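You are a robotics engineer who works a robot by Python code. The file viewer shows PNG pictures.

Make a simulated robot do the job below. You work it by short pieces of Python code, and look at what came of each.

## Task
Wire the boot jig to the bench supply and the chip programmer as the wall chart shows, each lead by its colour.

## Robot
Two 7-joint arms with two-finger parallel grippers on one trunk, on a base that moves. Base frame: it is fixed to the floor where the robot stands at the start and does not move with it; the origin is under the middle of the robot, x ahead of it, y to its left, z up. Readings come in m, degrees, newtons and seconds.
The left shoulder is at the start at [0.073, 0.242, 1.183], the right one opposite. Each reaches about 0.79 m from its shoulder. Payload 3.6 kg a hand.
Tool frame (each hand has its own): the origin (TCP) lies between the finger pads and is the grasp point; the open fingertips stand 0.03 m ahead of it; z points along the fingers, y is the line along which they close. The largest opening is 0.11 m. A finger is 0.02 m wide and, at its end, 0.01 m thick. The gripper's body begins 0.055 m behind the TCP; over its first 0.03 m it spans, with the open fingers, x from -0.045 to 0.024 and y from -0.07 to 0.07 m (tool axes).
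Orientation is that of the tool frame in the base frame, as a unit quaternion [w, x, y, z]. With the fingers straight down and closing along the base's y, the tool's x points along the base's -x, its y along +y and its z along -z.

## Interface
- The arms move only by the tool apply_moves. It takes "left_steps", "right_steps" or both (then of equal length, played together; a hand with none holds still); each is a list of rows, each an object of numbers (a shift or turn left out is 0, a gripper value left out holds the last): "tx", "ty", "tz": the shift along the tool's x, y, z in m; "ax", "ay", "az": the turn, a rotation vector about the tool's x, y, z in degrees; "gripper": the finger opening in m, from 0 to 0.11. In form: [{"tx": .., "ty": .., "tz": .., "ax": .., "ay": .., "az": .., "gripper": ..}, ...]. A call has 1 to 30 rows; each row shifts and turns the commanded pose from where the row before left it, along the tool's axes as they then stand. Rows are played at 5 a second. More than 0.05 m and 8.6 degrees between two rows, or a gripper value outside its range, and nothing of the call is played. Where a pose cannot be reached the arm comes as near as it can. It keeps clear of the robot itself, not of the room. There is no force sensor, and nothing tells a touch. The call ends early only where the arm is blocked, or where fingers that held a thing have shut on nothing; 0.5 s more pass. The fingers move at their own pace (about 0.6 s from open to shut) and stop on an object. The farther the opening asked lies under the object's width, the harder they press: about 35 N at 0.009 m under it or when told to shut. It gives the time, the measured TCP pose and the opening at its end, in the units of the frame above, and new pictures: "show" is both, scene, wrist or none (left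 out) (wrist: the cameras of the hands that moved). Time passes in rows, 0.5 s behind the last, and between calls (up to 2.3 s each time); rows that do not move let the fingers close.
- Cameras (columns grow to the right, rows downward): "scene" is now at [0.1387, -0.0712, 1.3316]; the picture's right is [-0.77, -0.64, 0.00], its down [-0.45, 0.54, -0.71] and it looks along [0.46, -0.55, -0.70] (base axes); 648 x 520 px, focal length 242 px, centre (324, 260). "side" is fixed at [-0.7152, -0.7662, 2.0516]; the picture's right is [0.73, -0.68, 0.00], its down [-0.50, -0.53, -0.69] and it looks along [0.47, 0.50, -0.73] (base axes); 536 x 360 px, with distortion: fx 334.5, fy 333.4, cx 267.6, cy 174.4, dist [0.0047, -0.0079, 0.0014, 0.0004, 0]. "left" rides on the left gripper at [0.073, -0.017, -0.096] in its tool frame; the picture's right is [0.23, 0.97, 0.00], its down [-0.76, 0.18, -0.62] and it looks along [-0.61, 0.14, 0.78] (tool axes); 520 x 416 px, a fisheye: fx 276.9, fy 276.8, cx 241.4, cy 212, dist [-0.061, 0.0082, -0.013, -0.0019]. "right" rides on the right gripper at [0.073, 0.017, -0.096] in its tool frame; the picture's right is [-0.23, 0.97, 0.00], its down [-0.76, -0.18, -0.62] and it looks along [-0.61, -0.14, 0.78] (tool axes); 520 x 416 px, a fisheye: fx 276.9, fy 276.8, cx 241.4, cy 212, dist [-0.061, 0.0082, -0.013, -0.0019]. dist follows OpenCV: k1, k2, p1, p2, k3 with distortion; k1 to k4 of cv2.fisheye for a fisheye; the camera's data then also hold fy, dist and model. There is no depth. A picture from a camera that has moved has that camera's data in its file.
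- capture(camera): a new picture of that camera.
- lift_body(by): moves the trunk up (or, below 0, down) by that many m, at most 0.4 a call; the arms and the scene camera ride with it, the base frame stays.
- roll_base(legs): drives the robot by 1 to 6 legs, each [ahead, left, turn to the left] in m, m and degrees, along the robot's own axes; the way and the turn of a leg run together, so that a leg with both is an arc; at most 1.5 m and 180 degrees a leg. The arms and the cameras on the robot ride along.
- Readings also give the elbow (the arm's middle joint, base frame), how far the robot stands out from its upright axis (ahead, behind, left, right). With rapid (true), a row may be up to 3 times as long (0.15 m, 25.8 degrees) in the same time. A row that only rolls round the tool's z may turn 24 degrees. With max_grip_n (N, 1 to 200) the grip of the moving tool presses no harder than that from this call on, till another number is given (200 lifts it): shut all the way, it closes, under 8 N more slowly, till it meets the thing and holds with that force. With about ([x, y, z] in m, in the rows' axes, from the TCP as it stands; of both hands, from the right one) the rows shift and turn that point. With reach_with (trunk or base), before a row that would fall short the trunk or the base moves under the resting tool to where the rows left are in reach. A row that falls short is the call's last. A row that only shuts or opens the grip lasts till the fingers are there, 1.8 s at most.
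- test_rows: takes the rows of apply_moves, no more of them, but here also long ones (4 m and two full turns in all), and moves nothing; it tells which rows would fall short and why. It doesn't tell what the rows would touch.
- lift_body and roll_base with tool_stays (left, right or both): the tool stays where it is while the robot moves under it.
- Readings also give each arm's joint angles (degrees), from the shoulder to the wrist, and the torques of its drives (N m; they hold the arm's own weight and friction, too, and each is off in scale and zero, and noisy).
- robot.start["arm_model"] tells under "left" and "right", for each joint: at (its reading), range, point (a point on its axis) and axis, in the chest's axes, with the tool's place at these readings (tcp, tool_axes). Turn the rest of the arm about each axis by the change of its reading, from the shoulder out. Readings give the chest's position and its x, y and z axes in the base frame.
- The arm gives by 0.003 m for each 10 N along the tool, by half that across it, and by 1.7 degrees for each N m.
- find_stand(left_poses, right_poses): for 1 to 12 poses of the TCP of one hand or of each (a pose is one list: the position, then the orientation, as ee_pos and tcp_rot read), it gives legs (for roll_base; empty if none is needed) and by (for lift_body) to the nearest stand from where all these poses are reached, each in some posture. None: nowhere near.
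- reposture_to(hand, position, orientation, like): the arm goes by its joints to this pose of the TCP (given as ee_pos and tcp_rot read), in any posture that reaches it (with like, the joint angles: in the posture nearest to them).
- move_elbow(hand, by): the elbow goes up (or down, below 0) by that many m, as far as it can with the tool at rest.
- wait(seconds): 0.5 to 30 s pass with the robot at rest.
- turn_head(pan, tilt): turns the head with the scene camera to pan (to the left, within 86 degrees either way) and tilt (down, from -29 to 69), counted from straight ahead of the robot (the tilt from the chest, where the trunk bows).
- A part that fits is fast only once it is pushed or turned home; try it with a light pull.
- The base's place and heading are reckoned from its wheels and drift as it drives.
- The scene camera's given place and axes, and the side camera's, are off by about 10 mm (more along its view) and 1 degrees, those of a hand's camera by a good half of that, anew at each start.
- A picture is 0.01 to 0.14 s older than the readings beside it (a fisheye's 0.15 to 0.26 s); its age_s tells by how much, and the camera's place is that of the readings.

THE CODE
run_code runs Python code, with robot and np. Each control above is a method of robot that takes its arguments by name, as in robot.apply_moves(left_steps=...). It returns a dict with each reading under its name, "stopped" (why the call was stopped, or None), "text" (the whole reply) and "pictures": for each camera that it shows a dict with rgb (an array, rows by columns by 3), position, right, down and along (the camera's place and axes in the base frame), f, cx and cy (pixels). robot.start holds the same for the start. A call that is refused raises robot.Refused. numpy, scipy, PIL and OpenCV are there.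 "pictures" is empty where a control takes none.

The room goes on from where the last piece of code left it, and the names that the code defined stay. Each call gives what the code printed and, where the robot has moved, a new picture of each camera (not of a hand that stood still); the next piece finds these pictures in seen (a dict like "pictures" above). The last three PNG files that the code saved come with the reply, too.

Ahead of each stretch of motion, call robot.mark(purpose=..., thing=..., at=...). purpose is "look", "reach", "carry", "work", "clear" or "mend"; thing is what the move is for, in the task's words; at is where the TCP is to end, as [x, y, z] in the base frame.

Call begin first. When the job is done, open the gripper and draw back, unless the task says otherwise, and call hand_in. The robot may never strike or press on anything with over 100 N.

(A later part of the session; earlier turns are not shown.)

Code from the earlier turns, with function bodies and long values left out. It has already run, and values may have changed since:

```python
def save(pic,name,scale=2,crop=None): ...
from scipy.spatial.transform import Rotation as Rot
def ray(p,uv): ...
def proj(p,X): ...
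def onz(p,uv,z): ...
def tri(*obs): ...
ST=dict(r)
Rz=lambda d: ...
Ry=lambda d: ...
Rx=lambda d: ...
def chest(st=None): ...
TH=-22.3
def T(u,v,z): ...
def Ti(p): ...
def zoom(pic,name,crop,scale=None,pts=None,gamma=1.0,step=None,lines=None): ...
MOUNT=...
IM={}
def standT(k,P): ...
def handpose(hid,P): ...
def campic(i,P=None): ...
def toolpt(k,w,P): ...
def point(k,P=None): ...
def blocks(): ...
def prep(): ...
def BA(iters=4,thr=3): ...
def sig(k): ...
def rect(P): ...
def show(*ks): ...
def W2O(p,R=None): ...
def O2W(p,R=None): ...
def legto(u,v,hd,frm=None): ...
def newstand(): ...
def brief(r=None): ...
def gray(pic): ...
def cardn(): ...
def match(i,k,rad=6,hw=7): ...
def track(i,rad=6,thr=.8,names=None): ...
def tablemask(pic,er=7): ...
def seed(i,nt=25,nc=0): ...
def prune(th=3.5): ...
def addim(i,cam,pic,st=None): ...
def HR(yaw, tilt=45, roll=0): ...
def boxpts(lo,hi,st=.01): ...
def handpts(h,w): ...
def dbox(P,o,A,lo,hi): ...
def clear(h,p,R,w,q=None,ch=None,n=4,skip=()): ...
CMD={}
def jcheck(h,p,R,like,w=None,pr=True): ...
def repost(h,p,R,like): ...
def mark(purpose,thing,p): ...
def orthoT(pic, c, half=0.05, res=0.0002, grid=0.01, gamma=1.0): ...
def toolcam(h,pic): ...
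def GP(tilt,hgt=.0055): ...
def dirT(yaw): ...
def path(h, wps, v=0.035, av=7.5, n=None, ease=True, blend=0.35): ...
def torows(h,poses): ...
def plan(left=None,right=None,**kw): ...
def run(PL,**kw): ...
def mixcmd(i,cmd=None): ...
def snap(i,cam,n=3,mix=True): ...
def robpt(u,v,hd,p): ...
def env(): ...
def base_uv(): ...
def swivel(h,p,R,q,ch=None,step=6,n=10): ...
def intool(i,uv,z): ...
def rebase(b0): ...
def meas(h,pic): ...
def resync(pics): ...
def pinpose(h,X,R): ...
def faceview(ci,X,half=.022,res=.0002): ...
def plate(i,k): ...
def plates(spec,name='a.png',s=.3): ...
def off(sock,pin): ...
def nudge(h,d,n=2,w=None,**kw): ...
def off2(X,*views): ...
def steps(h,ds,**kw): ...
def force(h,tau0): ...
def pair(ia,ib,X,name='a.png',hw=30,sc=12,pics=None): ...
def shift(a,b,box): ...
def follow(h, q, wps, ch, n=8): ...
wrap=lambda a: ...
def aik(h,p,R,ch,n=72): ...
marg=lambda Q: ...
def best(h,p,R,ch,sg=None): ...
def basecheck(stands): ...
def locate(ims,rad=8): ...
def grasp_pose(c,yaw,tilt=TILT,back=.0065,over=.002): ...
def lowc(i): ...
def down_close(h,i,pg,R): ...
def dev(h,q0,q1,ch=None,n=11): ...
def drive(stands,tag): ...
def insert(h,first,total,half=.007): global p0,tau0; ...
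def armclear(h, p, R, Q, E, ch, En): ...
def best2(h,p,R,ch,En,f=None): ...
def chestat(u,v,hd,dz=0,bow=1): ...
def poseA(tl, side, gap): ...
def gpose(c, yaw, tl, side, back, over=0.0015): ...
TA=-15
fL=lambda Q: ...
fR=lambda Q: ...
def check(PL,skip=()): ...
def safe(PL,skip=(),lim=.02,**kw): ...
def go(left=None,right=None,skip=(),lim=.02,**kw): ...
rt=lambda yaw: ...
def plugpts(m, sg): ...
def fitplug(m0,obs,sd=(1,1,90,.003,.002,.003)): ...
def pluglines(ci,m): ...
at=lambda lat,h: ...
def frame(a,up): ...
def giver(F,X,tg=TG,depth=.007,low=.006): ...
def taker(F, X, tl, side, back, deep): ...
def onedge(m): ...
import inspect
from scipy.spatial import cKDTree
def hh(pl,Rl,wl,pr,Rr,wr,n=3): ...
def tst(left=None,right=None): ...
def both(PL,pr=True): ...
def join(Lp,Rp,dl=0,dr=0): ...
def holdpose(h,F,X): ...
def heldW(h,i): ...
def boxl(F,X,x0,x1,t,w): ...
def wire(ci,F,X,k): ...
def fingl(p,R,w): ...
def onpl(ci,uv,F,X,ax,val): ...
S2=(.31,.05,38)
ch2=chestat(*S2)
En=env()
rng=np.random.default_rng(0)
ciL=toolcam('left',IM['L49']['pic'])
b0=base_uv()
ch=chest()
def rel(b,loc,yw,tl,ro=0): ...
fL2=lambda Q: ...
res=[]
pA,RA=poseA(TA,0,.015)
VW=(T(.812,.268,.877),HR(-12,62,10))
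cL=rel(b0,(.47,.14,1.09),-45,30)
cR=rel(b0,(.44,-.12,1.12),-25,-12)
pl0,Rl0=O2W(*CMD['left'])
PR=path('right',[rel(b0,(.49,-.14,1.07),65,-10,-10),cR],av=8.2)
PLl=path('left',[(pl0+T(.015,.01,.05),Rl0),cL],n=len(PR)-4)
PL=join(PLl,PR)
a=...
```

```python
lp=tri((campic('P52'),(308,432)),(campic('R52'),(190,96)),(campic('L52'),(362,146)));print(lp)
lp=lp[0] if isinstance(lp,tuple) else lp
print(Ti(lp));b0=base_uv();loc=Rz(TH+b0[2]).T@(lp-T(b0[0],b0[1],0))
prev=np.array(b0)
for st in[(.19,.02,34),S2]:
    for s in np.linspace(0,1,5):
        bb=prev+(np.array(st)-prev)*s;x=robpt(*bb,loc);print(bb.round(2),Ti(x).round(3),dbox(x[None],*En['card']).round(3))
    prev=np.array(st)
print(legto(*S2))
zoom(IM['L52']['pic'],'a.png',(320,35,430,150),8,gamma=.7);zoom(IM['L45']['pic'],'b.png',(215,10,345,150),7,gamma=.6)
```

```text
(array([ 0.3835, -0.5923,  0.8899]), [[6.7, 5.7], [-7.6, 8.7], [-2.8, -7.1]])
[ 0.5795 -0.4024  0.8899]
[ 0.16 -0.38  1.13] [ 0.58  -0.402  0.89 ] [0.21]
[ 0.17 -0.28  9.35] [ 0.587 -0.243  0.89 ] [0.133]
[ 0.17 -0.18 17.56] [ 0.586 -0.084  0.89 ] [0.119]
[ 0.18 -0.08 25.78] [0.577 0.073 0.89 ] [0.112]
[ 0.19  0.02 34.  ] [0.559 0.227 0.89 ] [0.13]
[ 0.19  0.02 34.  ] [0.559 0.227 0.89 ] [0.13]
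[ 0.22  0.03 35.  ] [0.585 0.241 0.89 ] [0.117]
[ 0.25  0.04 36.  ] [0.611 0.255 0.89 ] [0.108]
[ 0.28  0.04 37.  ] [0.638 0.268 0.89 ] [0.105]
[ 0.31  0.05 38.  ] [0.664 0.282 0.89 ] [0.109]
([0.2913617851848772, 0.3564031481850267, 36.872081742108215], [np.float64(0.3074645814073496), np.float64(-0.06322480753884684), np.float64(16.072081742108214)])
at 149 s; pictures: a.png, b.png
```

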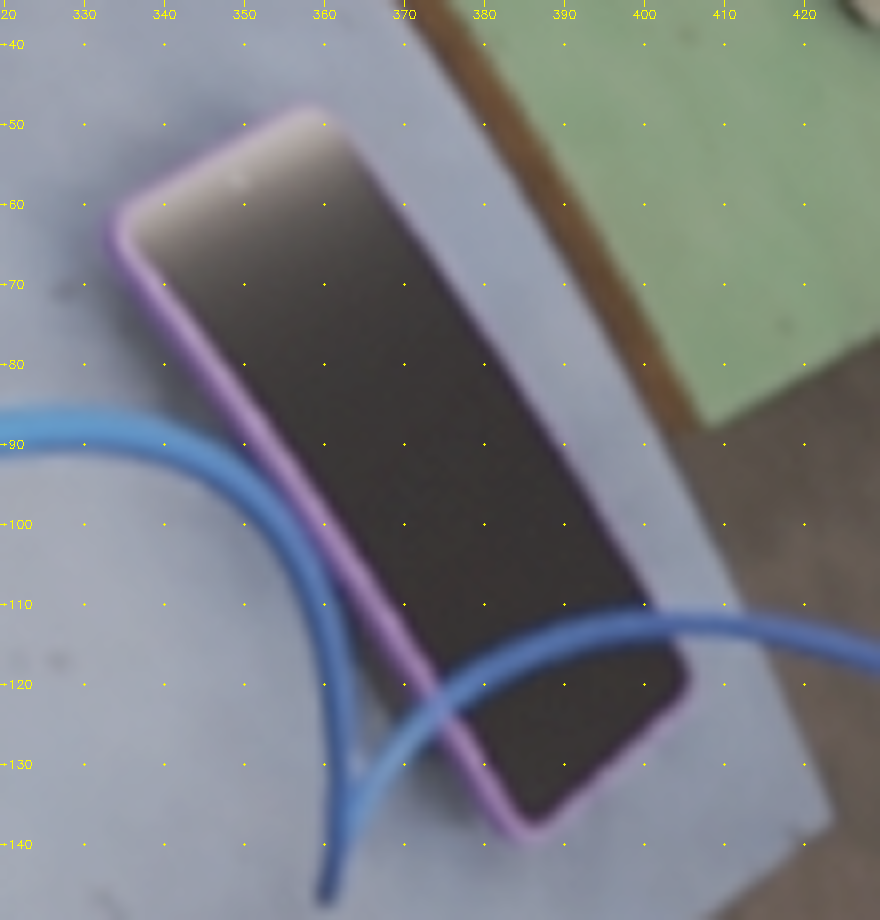

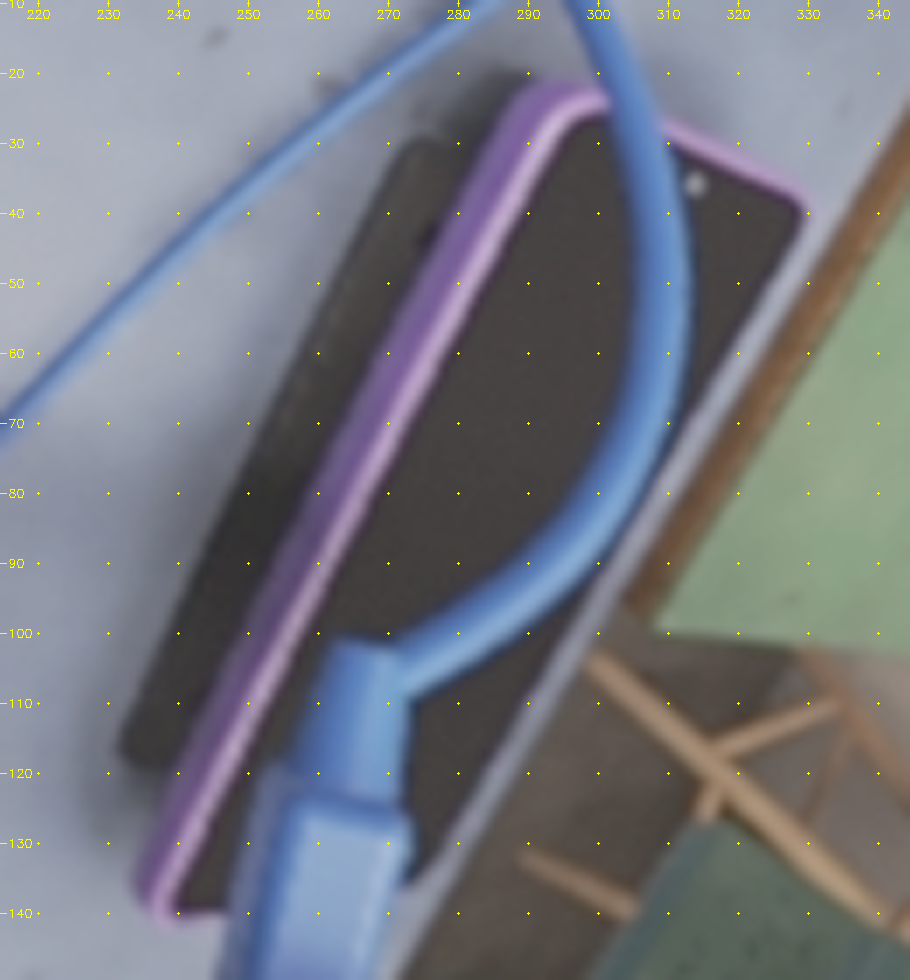

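```python
def plugF(pitch=0,yaw=0,roll=0):return Rz(TH+yaw)@Ry(pitch)@Rx(90+roll)
pA,RA=holdpose('right',plugF(),point('pP')+T(-.017,0,0));print(Ti(pA),np.degrees(Rot.from_matrix(HR(0,-15).T@RA).as_rotvec()))
fR2=lambda Q:(Q[:,5]>0)&(Q[:,2]<0)&(Q[:,0]>0)
out=[]
for u in(.28,.31):
 for v in(0,.05,.1,.15,.2):
  for hd in(10,18,26,32,38,45):
    c=chestat(u,v,hd);a=best2('right',pA,RA,c,En,fR2)
    if a[0]<12:continue
    cs=[best2('right',*taker(plugF(),point('jD')+T(-.012,0,0),tl,1,.009,.001),c,En,fR2) for tl in(10,20,30,40)]
    l=best2('left',*VW,c,En,fL2)
    print((u,v,hd),'A',a[:3],'C',[(x[1],float(x[2])) for x in cs],cs[2][3],'L',l[:3])
```

```text
[0.8592 0.1109 0.8639] [-0.3312  0.1086  0.0615]
(0.28, 0, 45) A (np.float64(12.5), 17, np.float64(0.021)) C [(2, -0.003), (4, -0.009), (8, 0.008), (9, 0.017)] [ 40. -15.  -0.  81. 109. 111.   7.] L (np.float64(18.9), 19, np.float64(0.08))
(0.28, 0.05, 45) A (np.float64(12.0), 16, np.float64(0.02)) C [(2, 0.003), (4, -0.006), (12, 0.009), (13, 0.017)] [ 33. -11.  -0.  93. 109. 116.   0.] L (np.float64(16.2), 16, np.float64(0.08))
(0.31, 0, 32) A (np.float64(12.6), 13, np.float64(0.021)) C [(4, -0.013), (2, -0.008), (3, 0.005), (8, 0.012)] [ 107.  -10. -144.   66. -106.   61.   96.] L (np.float64(35.1), 35, np.float64(0.08))
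(0.31, 0, 38) A (np.float64(15.7), 16, np.float64(0.026)) C [(3, -0.005), (0, -0.005), (2, 0.003), (7, 0.009)] [ 110.   -2. -145.   76. -110.   61.  104.] L (np.float64(31.3), 31, np.float64(0.08))
(0.31, 0, 45) A (np.float64(17.7), 18, np.float64(0.03)) C [(4, 0.002), (2, -0.005), (5, 0.005), (6, 0.014)] [ 36. -18.  -2.  85. 105. 113.   6.] L (np.float64(25.8), 26, np.float64(0.08))
(0.31, 0.05, 32) A (np.float64(12.7), 18, np.float64(0.021)) C [(0, 0.0), (2, -0.003), (3, 0.007), (7, 0.012)] [ 36. -20. -13.  81. 109. 112.   7.] L (np.float64(38.6), 39, np.float64(0.08))
(0.31, 0.05, 38) A (np.float64(14.9), 15, np.float64(0.027)) C [(2, 0.004), (0, -0.001), (6, 0.006), (8, 0.015)] [ 33. -17.  -8.  89. 107. 115.   3.] L (np.float64(30.9), 31, np.float64(0.08))
(0.31, 0.05, 45) A (np.float64(16.2), 16, np.float64(0.029)) C [(3, 0.007), (1, -0.001), (9, 0.006), (11, 0.014)] [ 29. -14.  -3.  97. 105. 119.  -1.] L (np.float64(21.8), 22, np.float64(0.08))
(0.31, 0.1, 32) A (np.float64(12.4), 17, np.float64(0.021)) C [(4, 0.004), (3, 0.002), (5, 0.013), (11, 0.016)] [ 30. -18. -10.  93. 108. 114.  -1.] L (np.float64(32.2), 32, np.float64(0.08))
(0.31, 0.1, 38) A (np.float64(13.1), 13, np.float64(0.025)) C [(6, 0.006), (3, -0.002), (7, 0.013), (13, 0.015)] [ 27. -16.  -5. 100. 107. 117.  -5.] L (np.float64(25.2), 25, np.float64(0.08))
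(0.31, 0.1, 45) A (np.float64(13.0), 13, np.float64(0.024)) C [(6, 0.007), (4, -0.003), (13, 0.007), (11, 0.021)] [ 24. -10.  -2. 107. 107. 123.  -7.] L (np.float64(16.7), 17, np.float64(0.08))
at 149 s; pictures: none, as the robot has not moved
```

```python
for st in[S2,(.31,.08,36),(.31,.1,32)]:
    c=chestat(*st);print(st,[best2('right',*taker(plugF(),point('jD')+T(-.012,0,0),tl,1,.015,.008),c,En,fR2)[1:4] for tl in(-20,-15,-8,0)])
out=[]
for u in(.2,.25,.3):
 for v in(.1,.15,.2,.25,.3):
  for hd in(0,10,20,30,40):
    c=chestat(u,v,hd)
    for tl in(25,35,45):
        a=best2('right',*taker(plugF(),point('jD')+T(-.012,0,0),tl,1,.009,.001),c,En,lambda Q:fR2(Q)&(Q[:,4]<0));out.append((a[0],(u,v,hd),tl,a[1:4]))
out.sort(key=lambda x:-x[0])
for o in out[:12]:print(o)
```

```text
(0.31, 0.05, 38) [(13, np.float64(0.019), array([  99.,   12., -134.,   45.,  -62.,   85.,   29.])), (13, np.float64(0.024), array([ 102.,   14., -134.,   54.,  -65.,   78.,   38.])), (14, np.float64(0.02), array([ 105.,   16., -133.,   63.,  -73.,   70.,   51.])), (5, np.float64(0.01), array([ 110.,   13., -142.,   71.,  -72.,   59.,   63.]))]
(0.31, 0.08, 36) [(17, np.float64(0.024), array([ 100.,   16., -130.,   51.,  -67.,   84.,   32.])), (17, np.float64(0.026), array([ 102.,   18., -130.,   59.,  -71.,   78.,   40.])), (13, np.float64(0.023), array([ 106.,   18., -134.,   68.,  -73.,   68.,   51.])), (9, np.float64(0.011), array([ 110.,   16., -138.,   76.,  -80.,   60.,   65.]))]
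(0.31, 0.1, 32) [(15, np.float64(0.02), array([ 100.,   12., -132.,   49.,  -65.,   85.,   28.])), (15, np.float64(0.023), array([ 102.,   13., -132.,   57.,  -68.,   78.,   37.])), (15, np.float64(0.019), array([ 105.,   15., -132.,   66.,  -76.,   70.,   49.])), (7, np.float64(0.01), array([ 111.,   12., -140.,   75.,  -75.,   58.,   62.]))]
(np.float64(18.8), (0.2, 0.3, 0), 35, (22, np.float64(0.031), array([  97.,    1., -125.,   63., -130.,   54.,   71.])))
(np.float64(17.8), (0.2, 0.1, 20), 45, (18, np.float64(0.03), array([  94.,   -4., -129.,   56., -143.,   67.,   89.])))
(np.float64(17.3), (0.2, 0.25, 0), 35, (18, np.float64(0.029), array([  89.,   -5., -112.,   52., -139.,   63.,   61.])))
(np.float64(16.6), (0.2, 0.2, 10), 45, (17, np.float64(0.034), array([  96.,   -2., -130.,   66., -147.,   63.,   91.])))
(np.float64(16.3), (0.2, 0.3, 10), 35, (17, np.float64(0.027), array([ 102.,   15., -130.,   79., -138.,   56.,   83.])))
(np.float64(16.2), (0.2, 0.25, 0), 45, (16, np.float64(0.038), array([  93.,   -7., -126.,   60., -147.,   58.,   84.])))
(np.float64(16.1), (0.2, 0.2, 10), 35, (18, np.float64(0.027), array([  98.,   -2., -129.,   60., -127.,   58.,   77.])))
(np.float64(15.9), (0.2, 0.25, 10), 35, (18, np.float64(0.027), array([ 100.,    7., -129.,   71., -133.,   57.,   81.])))
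(np.float64(15.5), (0.25, 0.3, 0), 35, (17, np.float64(0.026), array([ 102.,    2., -130.,   79., -137.,   57.,   86.])))
(np.float64(15.1), (0.25, 0.25, 0), 35, (17, np.float64(0.025), array([ 101.,   -6., -130.,   71., -132.,   58.,   83.])))
(np.float64(15.0), (0.2, 0.3, 0), 45, (15, np.float64(0.04), array([  97.,    0., -131.,   69., -149.,   55.,   91.])))
(np.float64(14.5), (0.2, 0.15, 10), 35, (15, np.float64(0.024), array([  88.,   -8., -112.,   44., -139.,   67.,   63.])))
at 149 s; pictures: none, as the robot has not moved
```

```python
S2=(.305,.08,36);print(best2('right',pA,RA,chestat(*S2),En,fR2))
assert basecheck([(.19,.05,35),S2])>.04
mark('carry','blue lead',robpt(*S2,np.array([.44,-.12,1.12])))
drive([(.19,.05,35)],'53')
print(base_uv())
locate(['P53','L53','R53'],10)
save(IM['P53']['pic'],'a.png',2)
```

```text
(np.float64(13.5), 14, np.float64(0.024), array([ 110.,   47., -133.,   91.,  -84.,   71.,   46.]), array([ 0.82, -0.11,  1.21]))
[((0.071, [0.3, 0.08, 36.0]), ('right', 'finger', 'card')), ((0.072, [0.3, 0.08, 36.0]), ('left', 'upper', 'post')), ((0.078, [0.3, 0.08, 36.0]), ('left', 'upper', 'wallL')), ((0.086, [0.3, 0.08, 36.0]), ('left', 'fore', 'post')), ((0.099, [0.28, 0.07, 35.79]), ('left', 'fore', 'wallL'))]
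t 151.6 base [0.1891, -0.0126, 13.0] chest [0.2392, 0.0011, 1.186] out [0.549, 0.309, 0.474, 0.451]
left [0.6125, 0.2278, 1.0879] uvz [0.4843 0.4339 1.0879] w 0.0068 q [66.2, 33.1, -34.5, 122.7, 119.3, -135.3, -108.4] tau [12.69, 1.47, 5.38, 2.04, -0.05, 0.24, 0.13] elb [0.21 0.56 1.06]
right [0.6465, -0.0314, 1.121] uvz [0.6126 0.2061 1.121 ] w 0.016 q [126.2, 31.9, -104.2, 98.0, -89.3, 108.2, 52.8] tau [11.55, -1.2, 7.59, -4.11, 0.1, 0.22, -0.04] elb [ 0.66 -0.08  1.31]
left err uvz mm [-2.3 -2.7 -2.1] deg [ 0.11 -0.37 -0.16]
right err uvz mm [ 1.8 -0.1  1. ] deg [-0.61 -0.18 -0.16]
left resid mm [-1.6 -0.2 -1.8]
right resid mm [1.6 0.2 1.1]
(np.float64(0.1812932552193939), np.float64(0.05276027499758768), np.float64(34.92791825789179))
P53 tracked 50 median shift [1.9228 2.9094]
L53 tracked 25 median shift [1.0247 1.8394]
R53 tracked 16 median shift [1.5683 2.1015]
chi2 8815.2 obs 1322 zt 0.7988 +- 0.0005
pruned 19
P53 tracked 43 median shift [ 0.0098 -0.0376]
L53 tracked 25 median shift [ 0.0691 -0.0018]
R53 tracked 16 median shift [-0.147   0.0804]
chi2 1613.4 obs 1315 zt 0.7986 +- 0.0005
pruned 6
chi2 1435.5 obs 1309 zt 0.7988 +- 0.0005
stand [ 0.004  -0.0067 -0.0039] [ 0.186  0.055 35.074]
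at 152 s; pictures: scene, right, left, side, a.png
```

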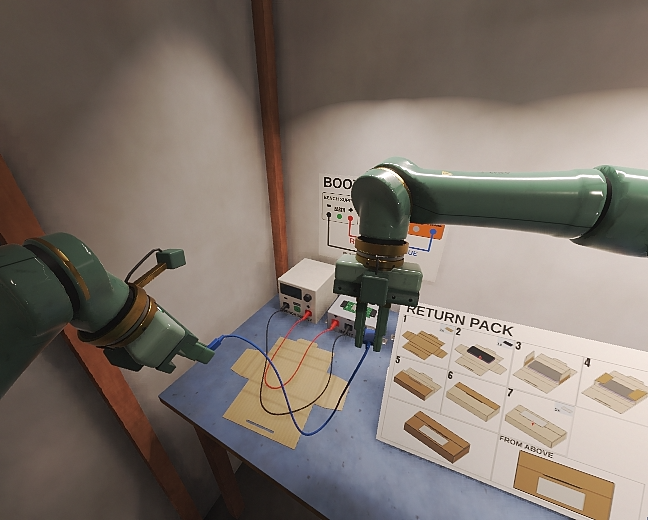

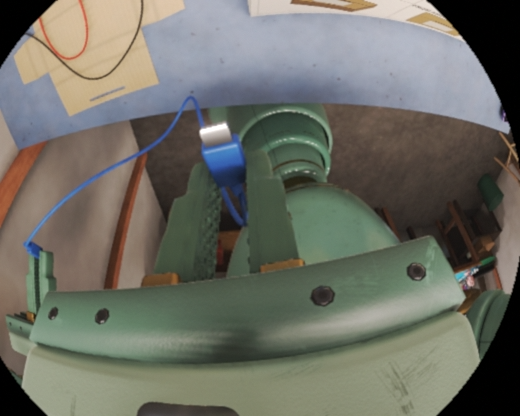

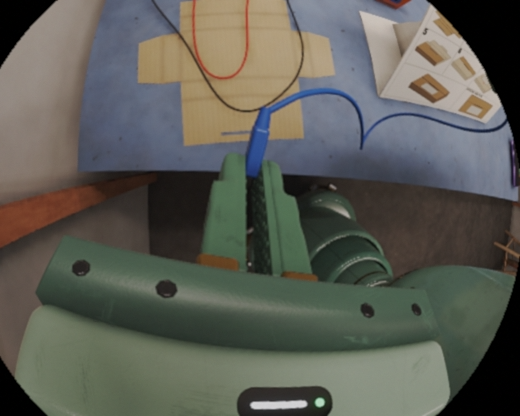

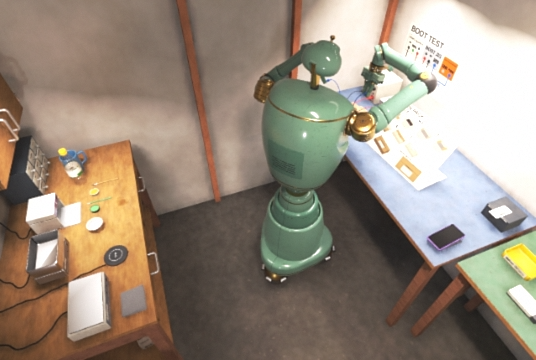

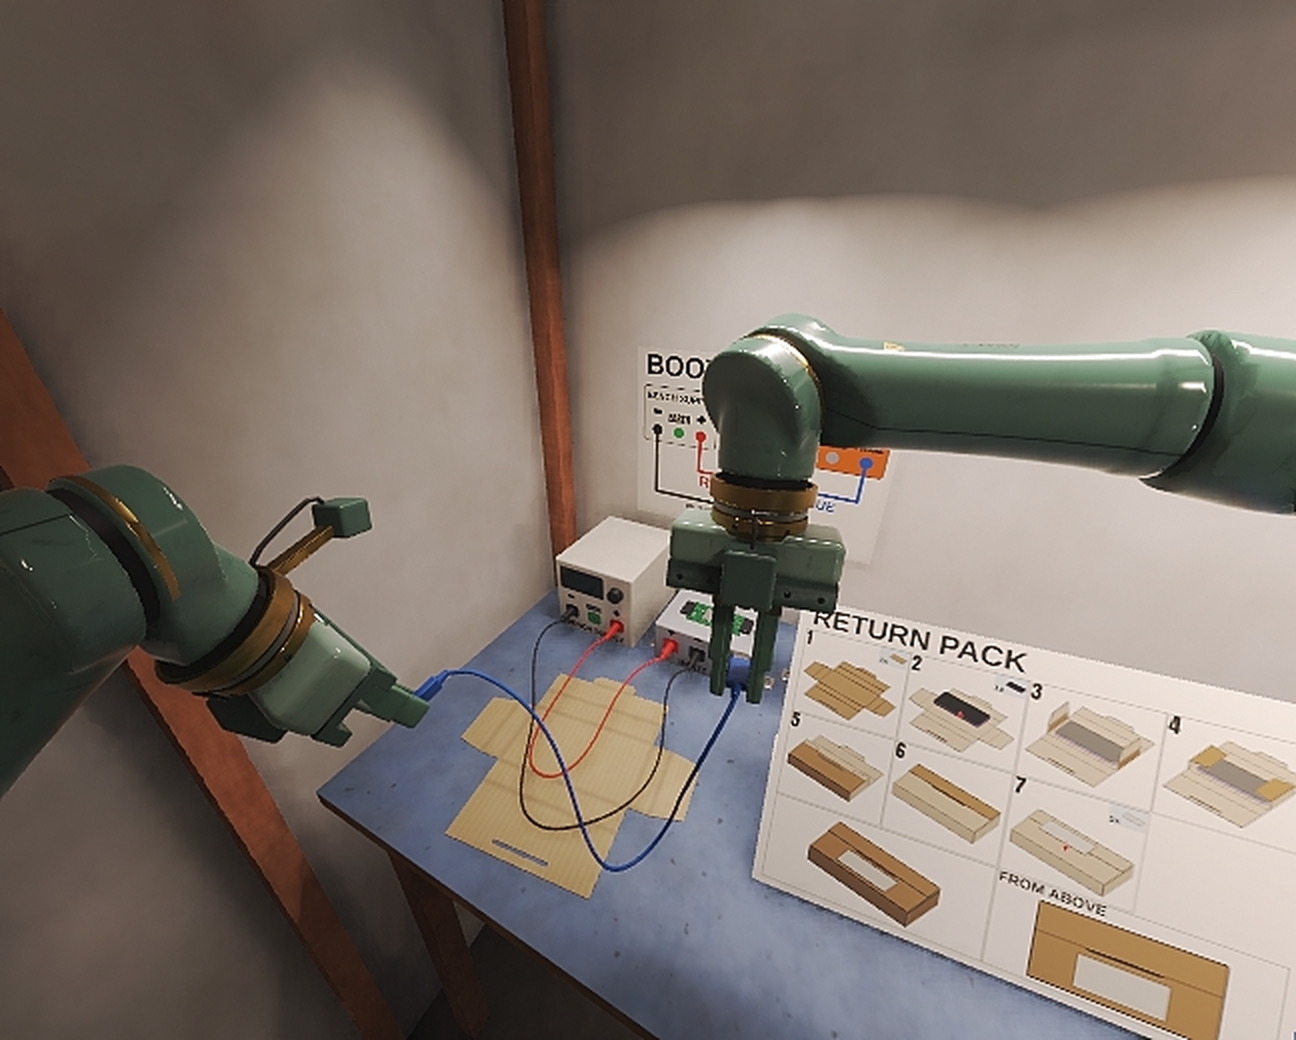

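```python
S2=(.307,.075,36.5)
assert basecheck([S2])>.04
mark('carry','blue lead',robpt(*S2,np.array([.44,-.12,1.12])))
drive([S2],'54')
print(base_uv())
locate(['P54','L54','R54'],10)
save(IM['P54']['pic'],'a.png',2);save(IM['L54']['pic'],'b.png',2)
```

```text
[((0.069, [0.31, 0.08, 36.5]), ('right', 'finger', 'card')), ((0.078, [0.31, 0.08, 36.5]), ('left', 'upper', 'post')), ((0.083, [0.31, 0.08, 36.5]), ('left', 'upper', 'wallL')), ((0.091, [0.31, 0.08, 36.5]), ('left', 'fore', 'post')), ((0.101, [0.29, 0.07, 36.3]), ('left', 'fore', 'wallL'))]
t 154.2 base [0.3005, -0.041, 14.3] chest [0.3563, -0.027, 1.1874] out [0.549, 0.312, 0.473, 0.452]
left [0.7245, 0.2113, 1.0891] uvz [0.598  0.4641 1.0891] w 0.0068 q [66.2, 33.1, -34.5, 122.7, 119.3, -135.3, -108.4] tau [13.7, 1.26, 4.87, 1.65, -0.12, 0.14, 0.29] elb [0.32 0.58 1.06]
right [0.765, -0.0482, 1.1209] uvz [0.733  0.2388 1.1209] w 0.016 q [126.2, 31.9, -104.2, 98.0, -89.3, 108.2, 52.8] tau [11.22, -0.71, 7.89, -3.67, 0.16, 0.01, -0.02] elb [ 0.79 -0.04  1.3 ]
left err uvz mm [ 3.3  3.6 -0.9] deg [-0.09 -0.43 -0.06]
right err uvz mm [7.6 5.  0.9] deg [-0.55 -0.17 -0.05]
left resid mm [-1.6 -0.8 -1. ]
right resid mm [1.6 0.8 1. ]
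(np.float64(0.2998627690259031), np.float64(0.0709185654560836), np.float64(36.37389249205272))
P54 tracked 33 median shift [0.2975 0.8378]
L54 tracked 41 median shift [0.3394 0.0195]
R54 tracked 15 median shift [-0.841  -0.2818]
chi2 9301.8 obs 1398 zt 0.7986 +- 0.0005
pruned 20
P54 tracked 26 median shift [-0.1035 -0.0084]
L54 tracked 40 median shift [0.016  0.0157]
R54 tracked 14 median shift [-0.092   0.1533]
chi2 1842.6 obs 1389 zt 0.7988 +- 0.0005
pruned 9
chi2 1525.1 obs 1380 zt 0.7988 +- 0.0005
stand [ 0.005  -0.0074 -0.0038] [ 0.301  0.071 36.382]
at 154 s; pictures: scene, right, left, side, a.png, b.png
```

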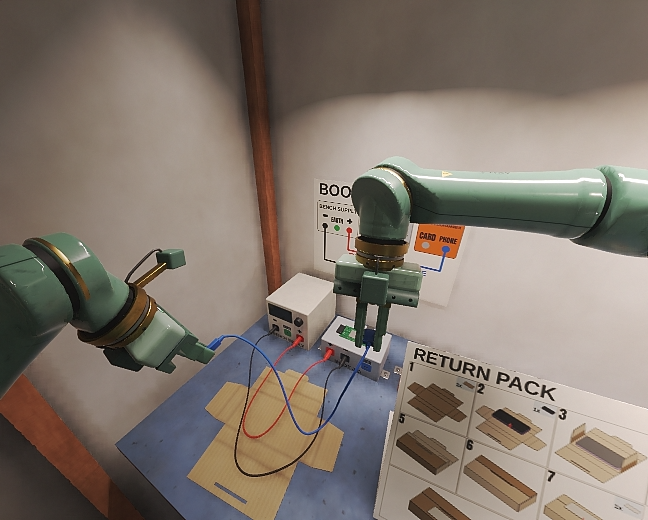

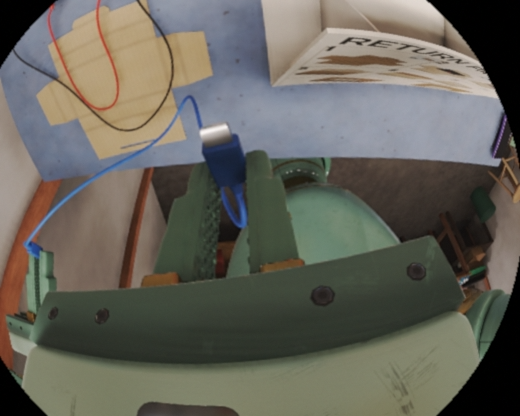

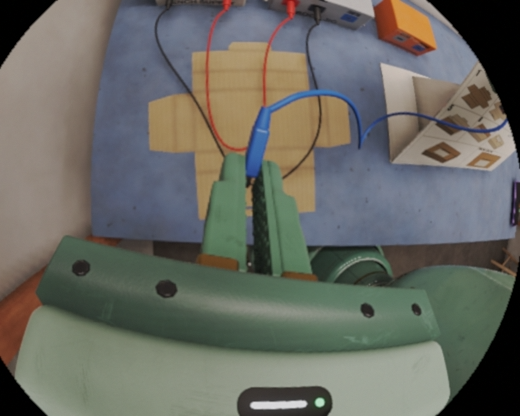

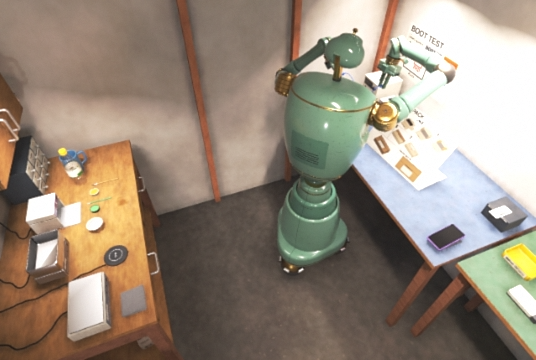

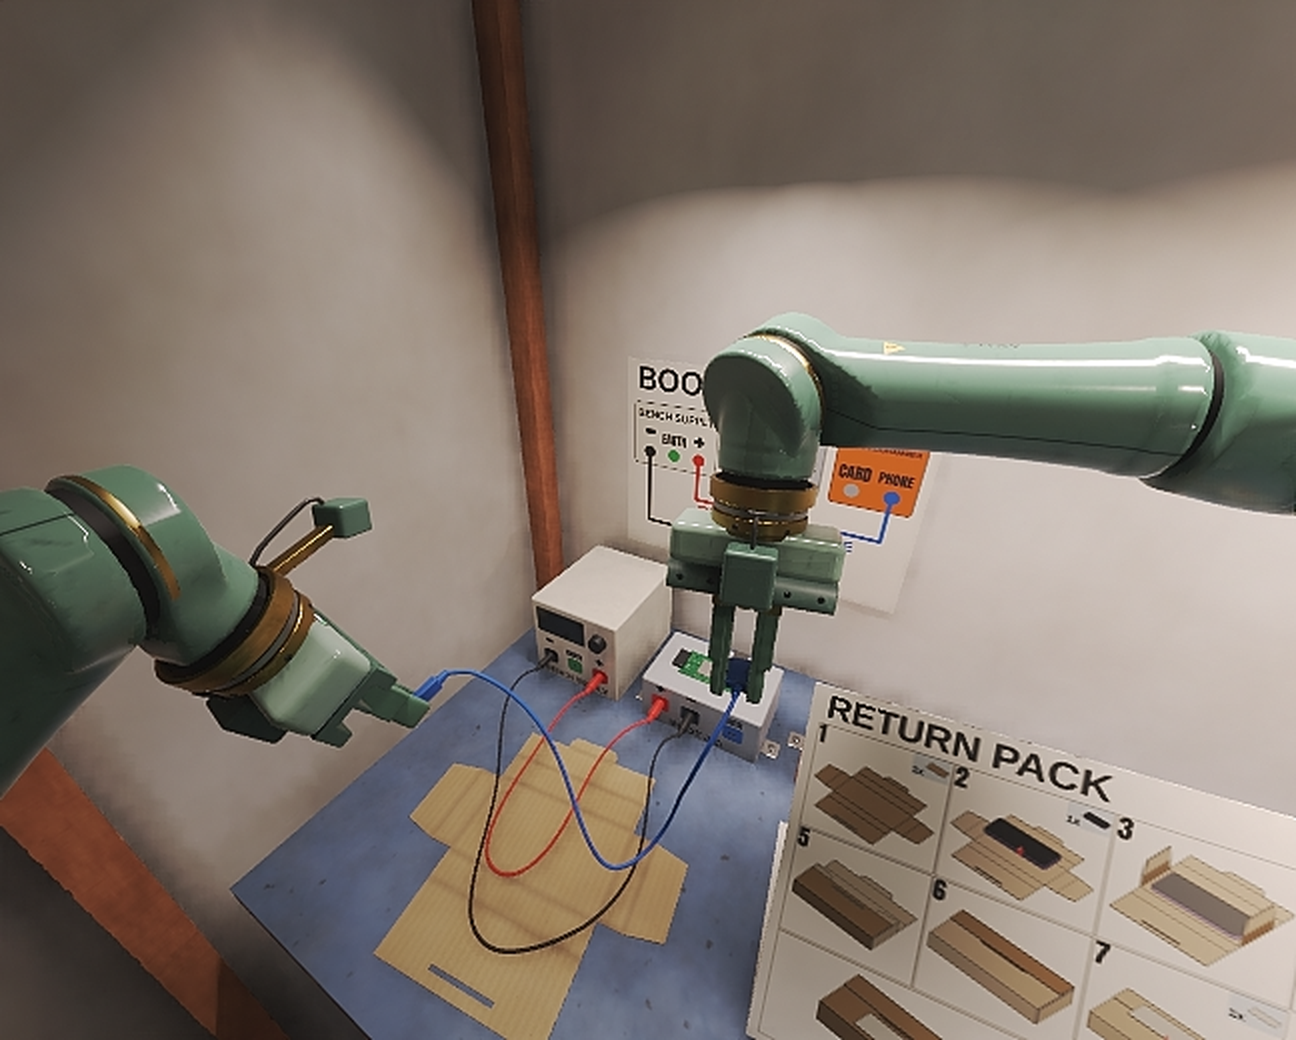

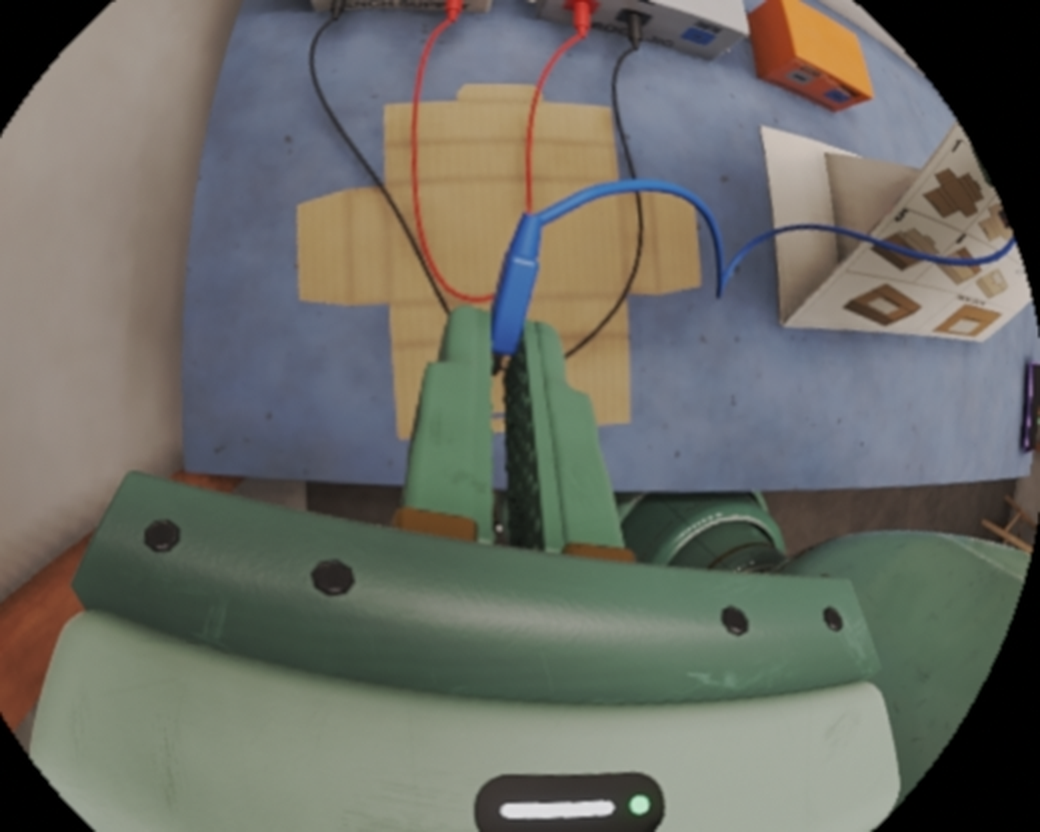

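```python
snap('L54b','left',6);snap('R54b','right',6)
zoom(IM['L54b']['pic'],'a.png',(360,0,520,180),5,gamma=.7,pts=proj(campic('L54'),[point(n) for n in['cBL','cTL','pP','pC']]))
zoom(IM['R54b']['pic'],'b.png',(250,0,480,110),5,gamma=.8,pts=proj(campic('R54'),[point(n) for n in['cBL','cTL']]))
zoom(IM['L53']['pic'],'c.png',(345,0,465,110),8,gamma=.8)
print(Ti(onz(campic('L54'),(413,77),.802)),Ti(onz(campic('L54'),(381,63),.802)))
```

```text
[0.8345 0.1046 0.802 ] [0.8371 0.19   0.802 ]
at 154 s; pictures: a.png, b.png, c.png
```

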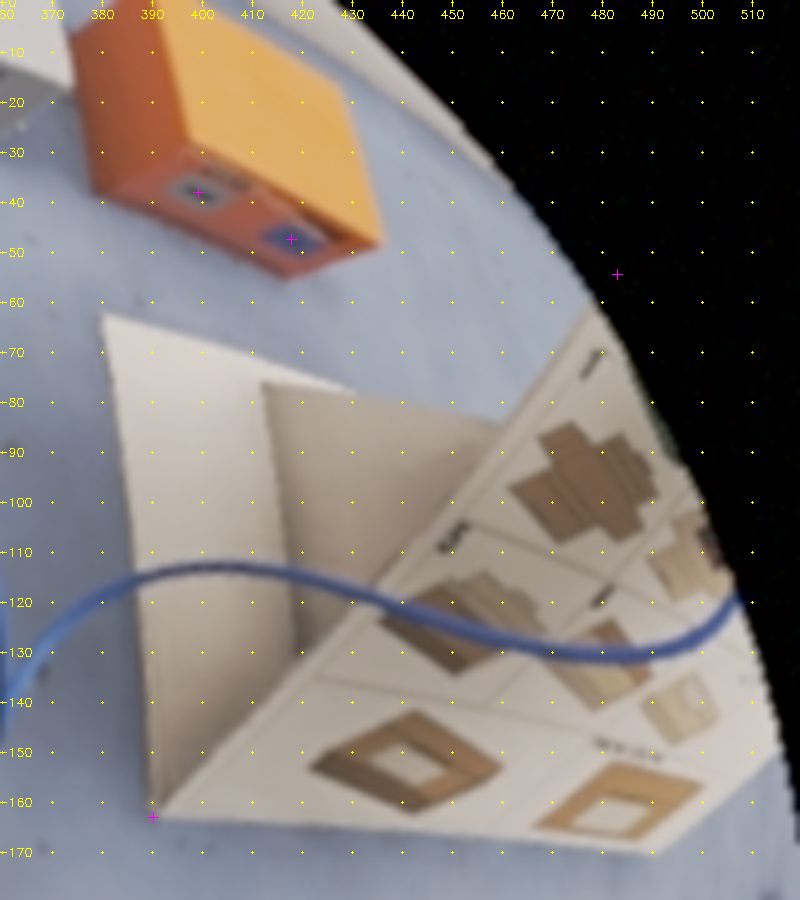

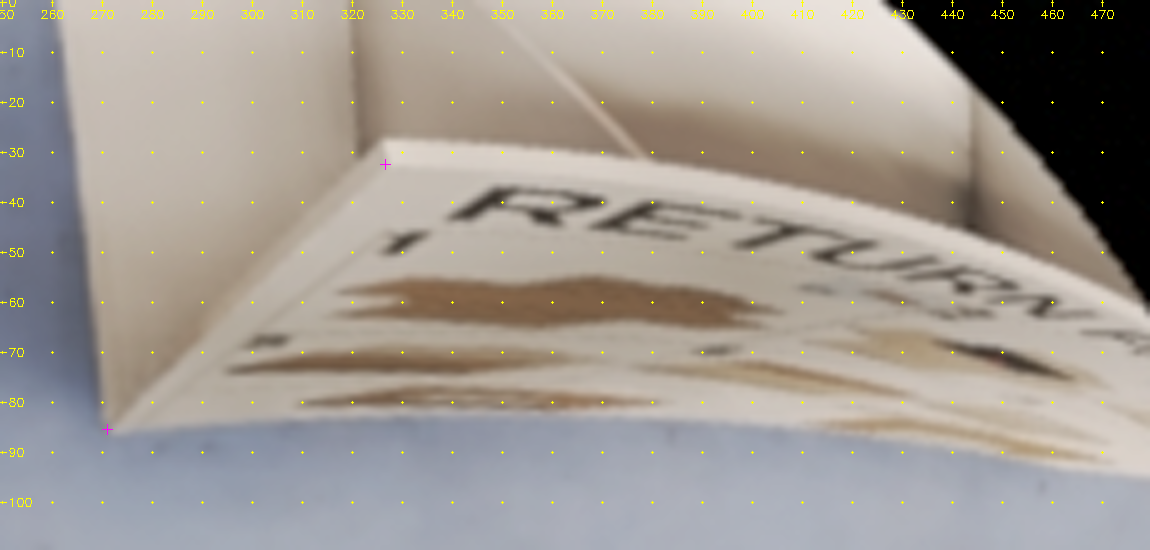

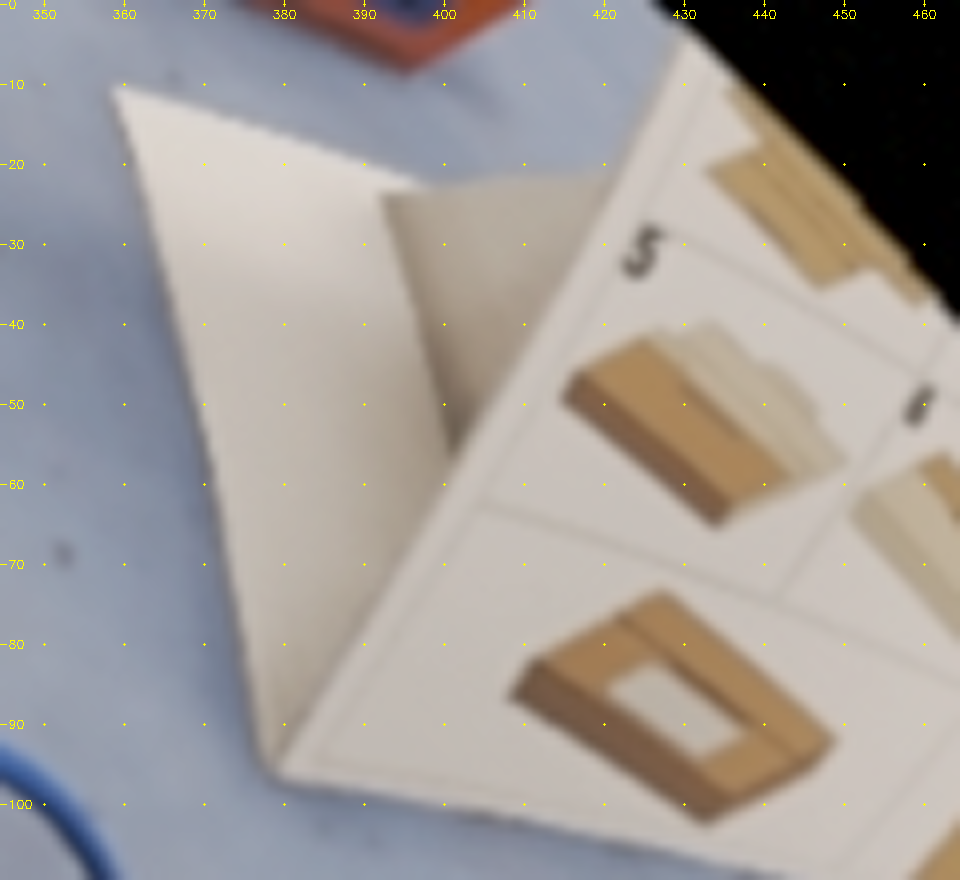

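```python
a_,b_=point('cBR'),point('cBL');e1=(b_-a_)/np.linalg.norm(b_-a_);g0=onz(campic('L54'),(411.8,76),.802);print(Ti(g0),Ti(onz(campic('L53'),(392,23.7),.802)),Ti(onz(campic('R54'),(320.5,10),.802)))
def ong(i,uv):
    c=campic(i);r=ray(c,uv);return c['position']+r*((g0-c['position'])@e1)/(r@e1)
for i,uv in[('L54',(430,77.8)),('L54',(459.5,84.5)),('L53',(420,21)),('R54',(349,4)),('R54',(377,30))]:print(i,Ti(ong(i,uv)))
g1=ong('L54',(459.5,84.5));GUS=np.linspace(g0,g0+(g1-g0)/(g1-g0)[2]*.22,100)
pA,RA=holdpose('right',plugF(),point('pP')+T(-.016,0,0))
for k,P in handpts('right',.016).items():print(k,cKDTree(P@RA.T+pA).query(GUS)[0].min())
print('boot end',Ti(point('pP'))[0]-.016-.025-.011,'prop at socket height',np.interp(.839,GUS[:,2],[Ti(g)[0] for g in GUS]))
```

```text
[0.8356 0.108  0.802 ] [0.8367 0.1077 0.802 ] [0.7797 0.1021 0.802 ]
L54 [0.8208 0.1064 0.8579]
L54 [0.7961 0.1038 0.9363]
L53 [0.809  0.1052 0.8952]
R54 [0.8047 0.1047 0.9051]
R54 [0.7877 0.103  0.9689]
finger 0.017512615806052748
body 0.031285368685207586
cam 0.14247512724034808
wrist 0.06277317275777622
boot end 0.8417689605706212 prop at socket height 0.8247109514330242
at 154 s; pictures: none, as the robot has not moved
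```

```python
_env2=env
def env():
    E=_env2();d_=(GUS[-1]-GUS[0]);L_=np.linalg.norm(d_);d_/=L_;n_=np.cross(e1,d_);n_*=np.sign(Ti(n_)[0])
    E['prop']=(GUS[0],np.stack([e1,d_,n_],1),[-.003,0,-.05],[0,L_,0]);return E
En=env();ch=chest()
pA,RA=holdpose('right',plugF(),point('pP')+T(-.016,0,0))
for p in[T(.845,.22,.95),pA]:
    Q,E_=aik('right',*W2O(p,RA),ch);k=fR2(Q);c=armclear('right',p,RA,Q[k],E_[k],ch,En)
    for q_,e_,c_ in zip(Q[k],E_[k],c):
        if c_>-.02:print(q_.round(),Ti(O2W(e_)).round(3),round(c_,3))
    print()
PR=path('right',[(T(.825,.265,1.06),RA),(T(.85,.215,.96),RA),(T(.853,.16,.905),RA)],v=.028)
VW=(T(.80,.275,.885),HR(-12,62,10))
PLl=path('left',[(T(.68,.37,.99),HR(-10,48,6)),(T(.755,.315,.925),HR(-12,60,10))],n=len(PR))
PL=join(PLl,PR,2,0);check(PL);both(PL)
print(robot.test_rows(**{h+'_steps':torows(h,ps[:30]) for h,ps in PL.items()})['text'])
print([round(float(np.linalg.norm(a[0]-b[0])),2) for a,b in zip(PL['left'],PL['right'])])
```

```text
[  80.   36.  -71.   82. -133.  123.   38.] [ 0.811 -0.055  1.111] -0.017
[  84.   37.  -77.   82. -127.  118.   41.] [ 0.814 -0.057  1.125] -0.003
[  88.   38.  -83.   82. -121.  113.   44.] [ 0.817 -0.058  1.14 ] 0.012
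[  92.   38.  -89.   82. -114.  108.   46.] [ 0.818 -0.057  1.156] 0.027
[  96.   38.  -96.   82. -109.  103.   47.] [ 0.819 -0.056  1.171] 0.042
[ 100.   38. -102.   82. -103.   99.   48.] [ 0.819 -0.054  1.186] 0.057
[ 104.   37. -108.   82.  -97.   95.   49.] [ 0.819 -0.05   1.201] 0.064
[ 108.   36. -114.   82.  -91.   91.   49.] [ 0.817 -0.046  1.215] 0.067
[ 111.   34. -120.   82.  -86.   87.   49.] [ 0.815 -0.041  1.229] 0.069
[ 114.   32. -126.   82.  -80.   83.   48.] [ 0.812 -0.034  1.243] 0.069
[ 117.   30. -131.   82.  -74.   80.   48.] [ 0.808 -0.027  1.255] 0.069
[ 120.   28. -136.   82.  -69.   76.   46.] [ 0.803 -0.019  1.268] 0.069
[ 122.   26. -141.   82.  -63.   73.   45.] [ 0.798 -0.01   1.279] 0.069
[ 124.   23. -146.   82.  -57.   71.   43.] [ 0.792 -0.001  1.289] 0.069

[  80.   54.  -88.   90. -117.   98.   41.] [ 0.805 -0.149  1.118] -0.014
[  85.   54.  -96.   90. -111.   93.   43.] [ 0.809 -0.146  1.134] -0.004
[  91.   53. -104.   90. -106.   89.   45.] [ 0.812 -0.141  1.15 ] 0.004
[  96.   52. -112.   90. -101.   84.   46.] [ 0.814 -0.135  1.165] 0.011
[ 101.   51. -120.   90.  -95.   79.   46.] [ 0.816 -0.128  1.18 ] 0.017
[ 106.   49. -127.   90.  -90.   75.   46.] [ 0.817 -0.12   1.195] 0.021
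[ 110.   47. -133.   90.  -84.   71.   46.] [ 0.818 -0.111  1.209] 0.025
[ 113.   44. -139.   90.  -78.   67.   45.] [ 0.817 -0.1    1.222] 0.028
[ 116.   41. -145.   90.  -72.   63.   44.] [ 0.816 -0.089  1.234] 0.03

left 14 rows; q [  31.    4.  -45.  106.   31.  -69. -163.] err 0 [((0.081, 13), ('body', 'card')), ((0.082, 0), ('upper', 'post')), ((0.086, 0), ('upper', 'wallL')), ((0.095, 0), ('fore', 'post')), ((0.096, 13), ('finger', 'blkJ')), ((0.101, 0), ('fore', 'wallL'))]
right 14 rows; q [ 103.   45. -114.   88.  -96.   87.   48.] err 0 [((0.012, 6), ('body', 'card')), ((0.036, 11), ('body', 'prop')), ((0.038, 11), ('finger', 'prog')), ((0.038, 11), ('fore', 'card')), ((0.042, 9), ('wrist', 'card')), ((0.042, 11), ('finger', 'prop'))]
hand-hand [((0.103, 13), ('finger', 'body')), ((0.1228, 13), ('body', 'body')), ((0.1291, 13), ('finger', 'finger')), ((0.1393, 13), ('cam', 'body')), ((0.1615, 13), ('finger', 'wrist'))]
every row is in reach
[0.27, 0.27, 0.27, 0.26, 0.26, 0.25, 0.25, 0.24, 0.24, 0.23, 0.23, 0.22, 0.19, 0.18]
at 154 s; pictures: scene, side
```

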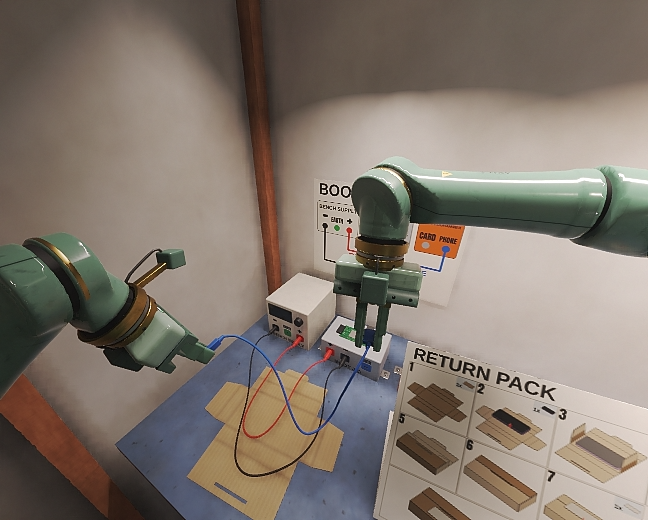

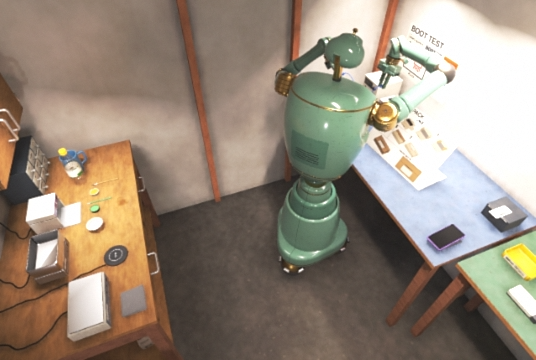

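```python
PR=path('right',[(T(.85,.28,1.075),RA),(T(.866,.225,.965),RA),(T(.856,.16,.905),RA)],v=.028)
PLl=path('left',[(T(.68,.37,.99),HR(-8,46,6)),(T(.755,.315,.925),HR(-8,58,10))],n=len(PR))
PL=join(PLl,PR,2,0);assert both(PL)>.04
mark('carry','blue lead, large plug, to the programmer PHONE socket',pA)
safe(PL,lim=.025)
snap('L55','left',4);snap('R55','right',4);snap('P55','scene')
save(IM['L55']['pic'],'a.png',2);save(IM['R55']['pic'],'b.png',2);save(IM['P55']['pic'],'c.png',2)
```

```text
hand-hand [((0.106, 15), ('finger', 'body')), ((0.119, 15), ('body', 'body')), ((0.132, 15), ('finger', 'finger')), ((0.1362, 15), ('cam', 'body')), ((0.1601, 15), ('body', 'finger'))]
left 16 rows; q [  34.    4.  -49.  106.   27.  -73. -152.] err 0 [((0.076, 15), ('body', 'card')), ((0.082, 0), ('upper', 'post')), ((0.086, 0), ('upper', 'wallL')), ((0.095, 0), ('fore', 'post')), ((0.097, 15), ('finger', 'blkJ')), ((0.1, 15), ('finger', 'table'))]
right 16 rows; q [ 102.   45. -114.   88.  -96.   87.   48.] err 0 [((0.034, 8), ('body', 'card')), ((0.035, 13), ('finger', 'prog')), ((0.039, 13), ('body', 'prop')), ((0.039, 13), ('fore', 'card')), ((0.044, 13), ('finger', 'prop')), ((0.051, 11), ('wrist', 'card'))]
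t 158.7 base [0.3003, -0.0409, 14.3] chest [0.3561, -0.0268, 1.1869] out [0.588, 0.312, 0.319, 0.52]
left [0.8104, 0.0149, 0.9244] uvz [0.7525 0.3147 0.9244] w 0.0068 q [35.5, 5.6, -50.4, 107.0, 27.8, -74.5, -149.7] tau [11.48, -5.09, 3.49, 6.2, -0.19, 0.69, 0.16] elb [0.34 0.41 0.91]
right [0.8471, -0.1691, 0.9047] uvz [0.8557 0.158  0.9047] w 0.016 q [102.6, 45.3, -113.4, 87.7, -97.0, 88.4, 47.3] tau [11.86, -1.06, 7.84, -1.25, 0.14, 0.14, -0.01] elb [ 0.82 -0.1   1.19]
left err uvz mm [-2.5 -0.3 -0.6] deg [-0.12 -0.38 -0.07]
right err uvz mm [-0.3 -2.  -0.3] deg [-0.42 -0.05  0.39]
at 159 s; pictures: scene, right, left, side, a.png, b.png, c.png
```

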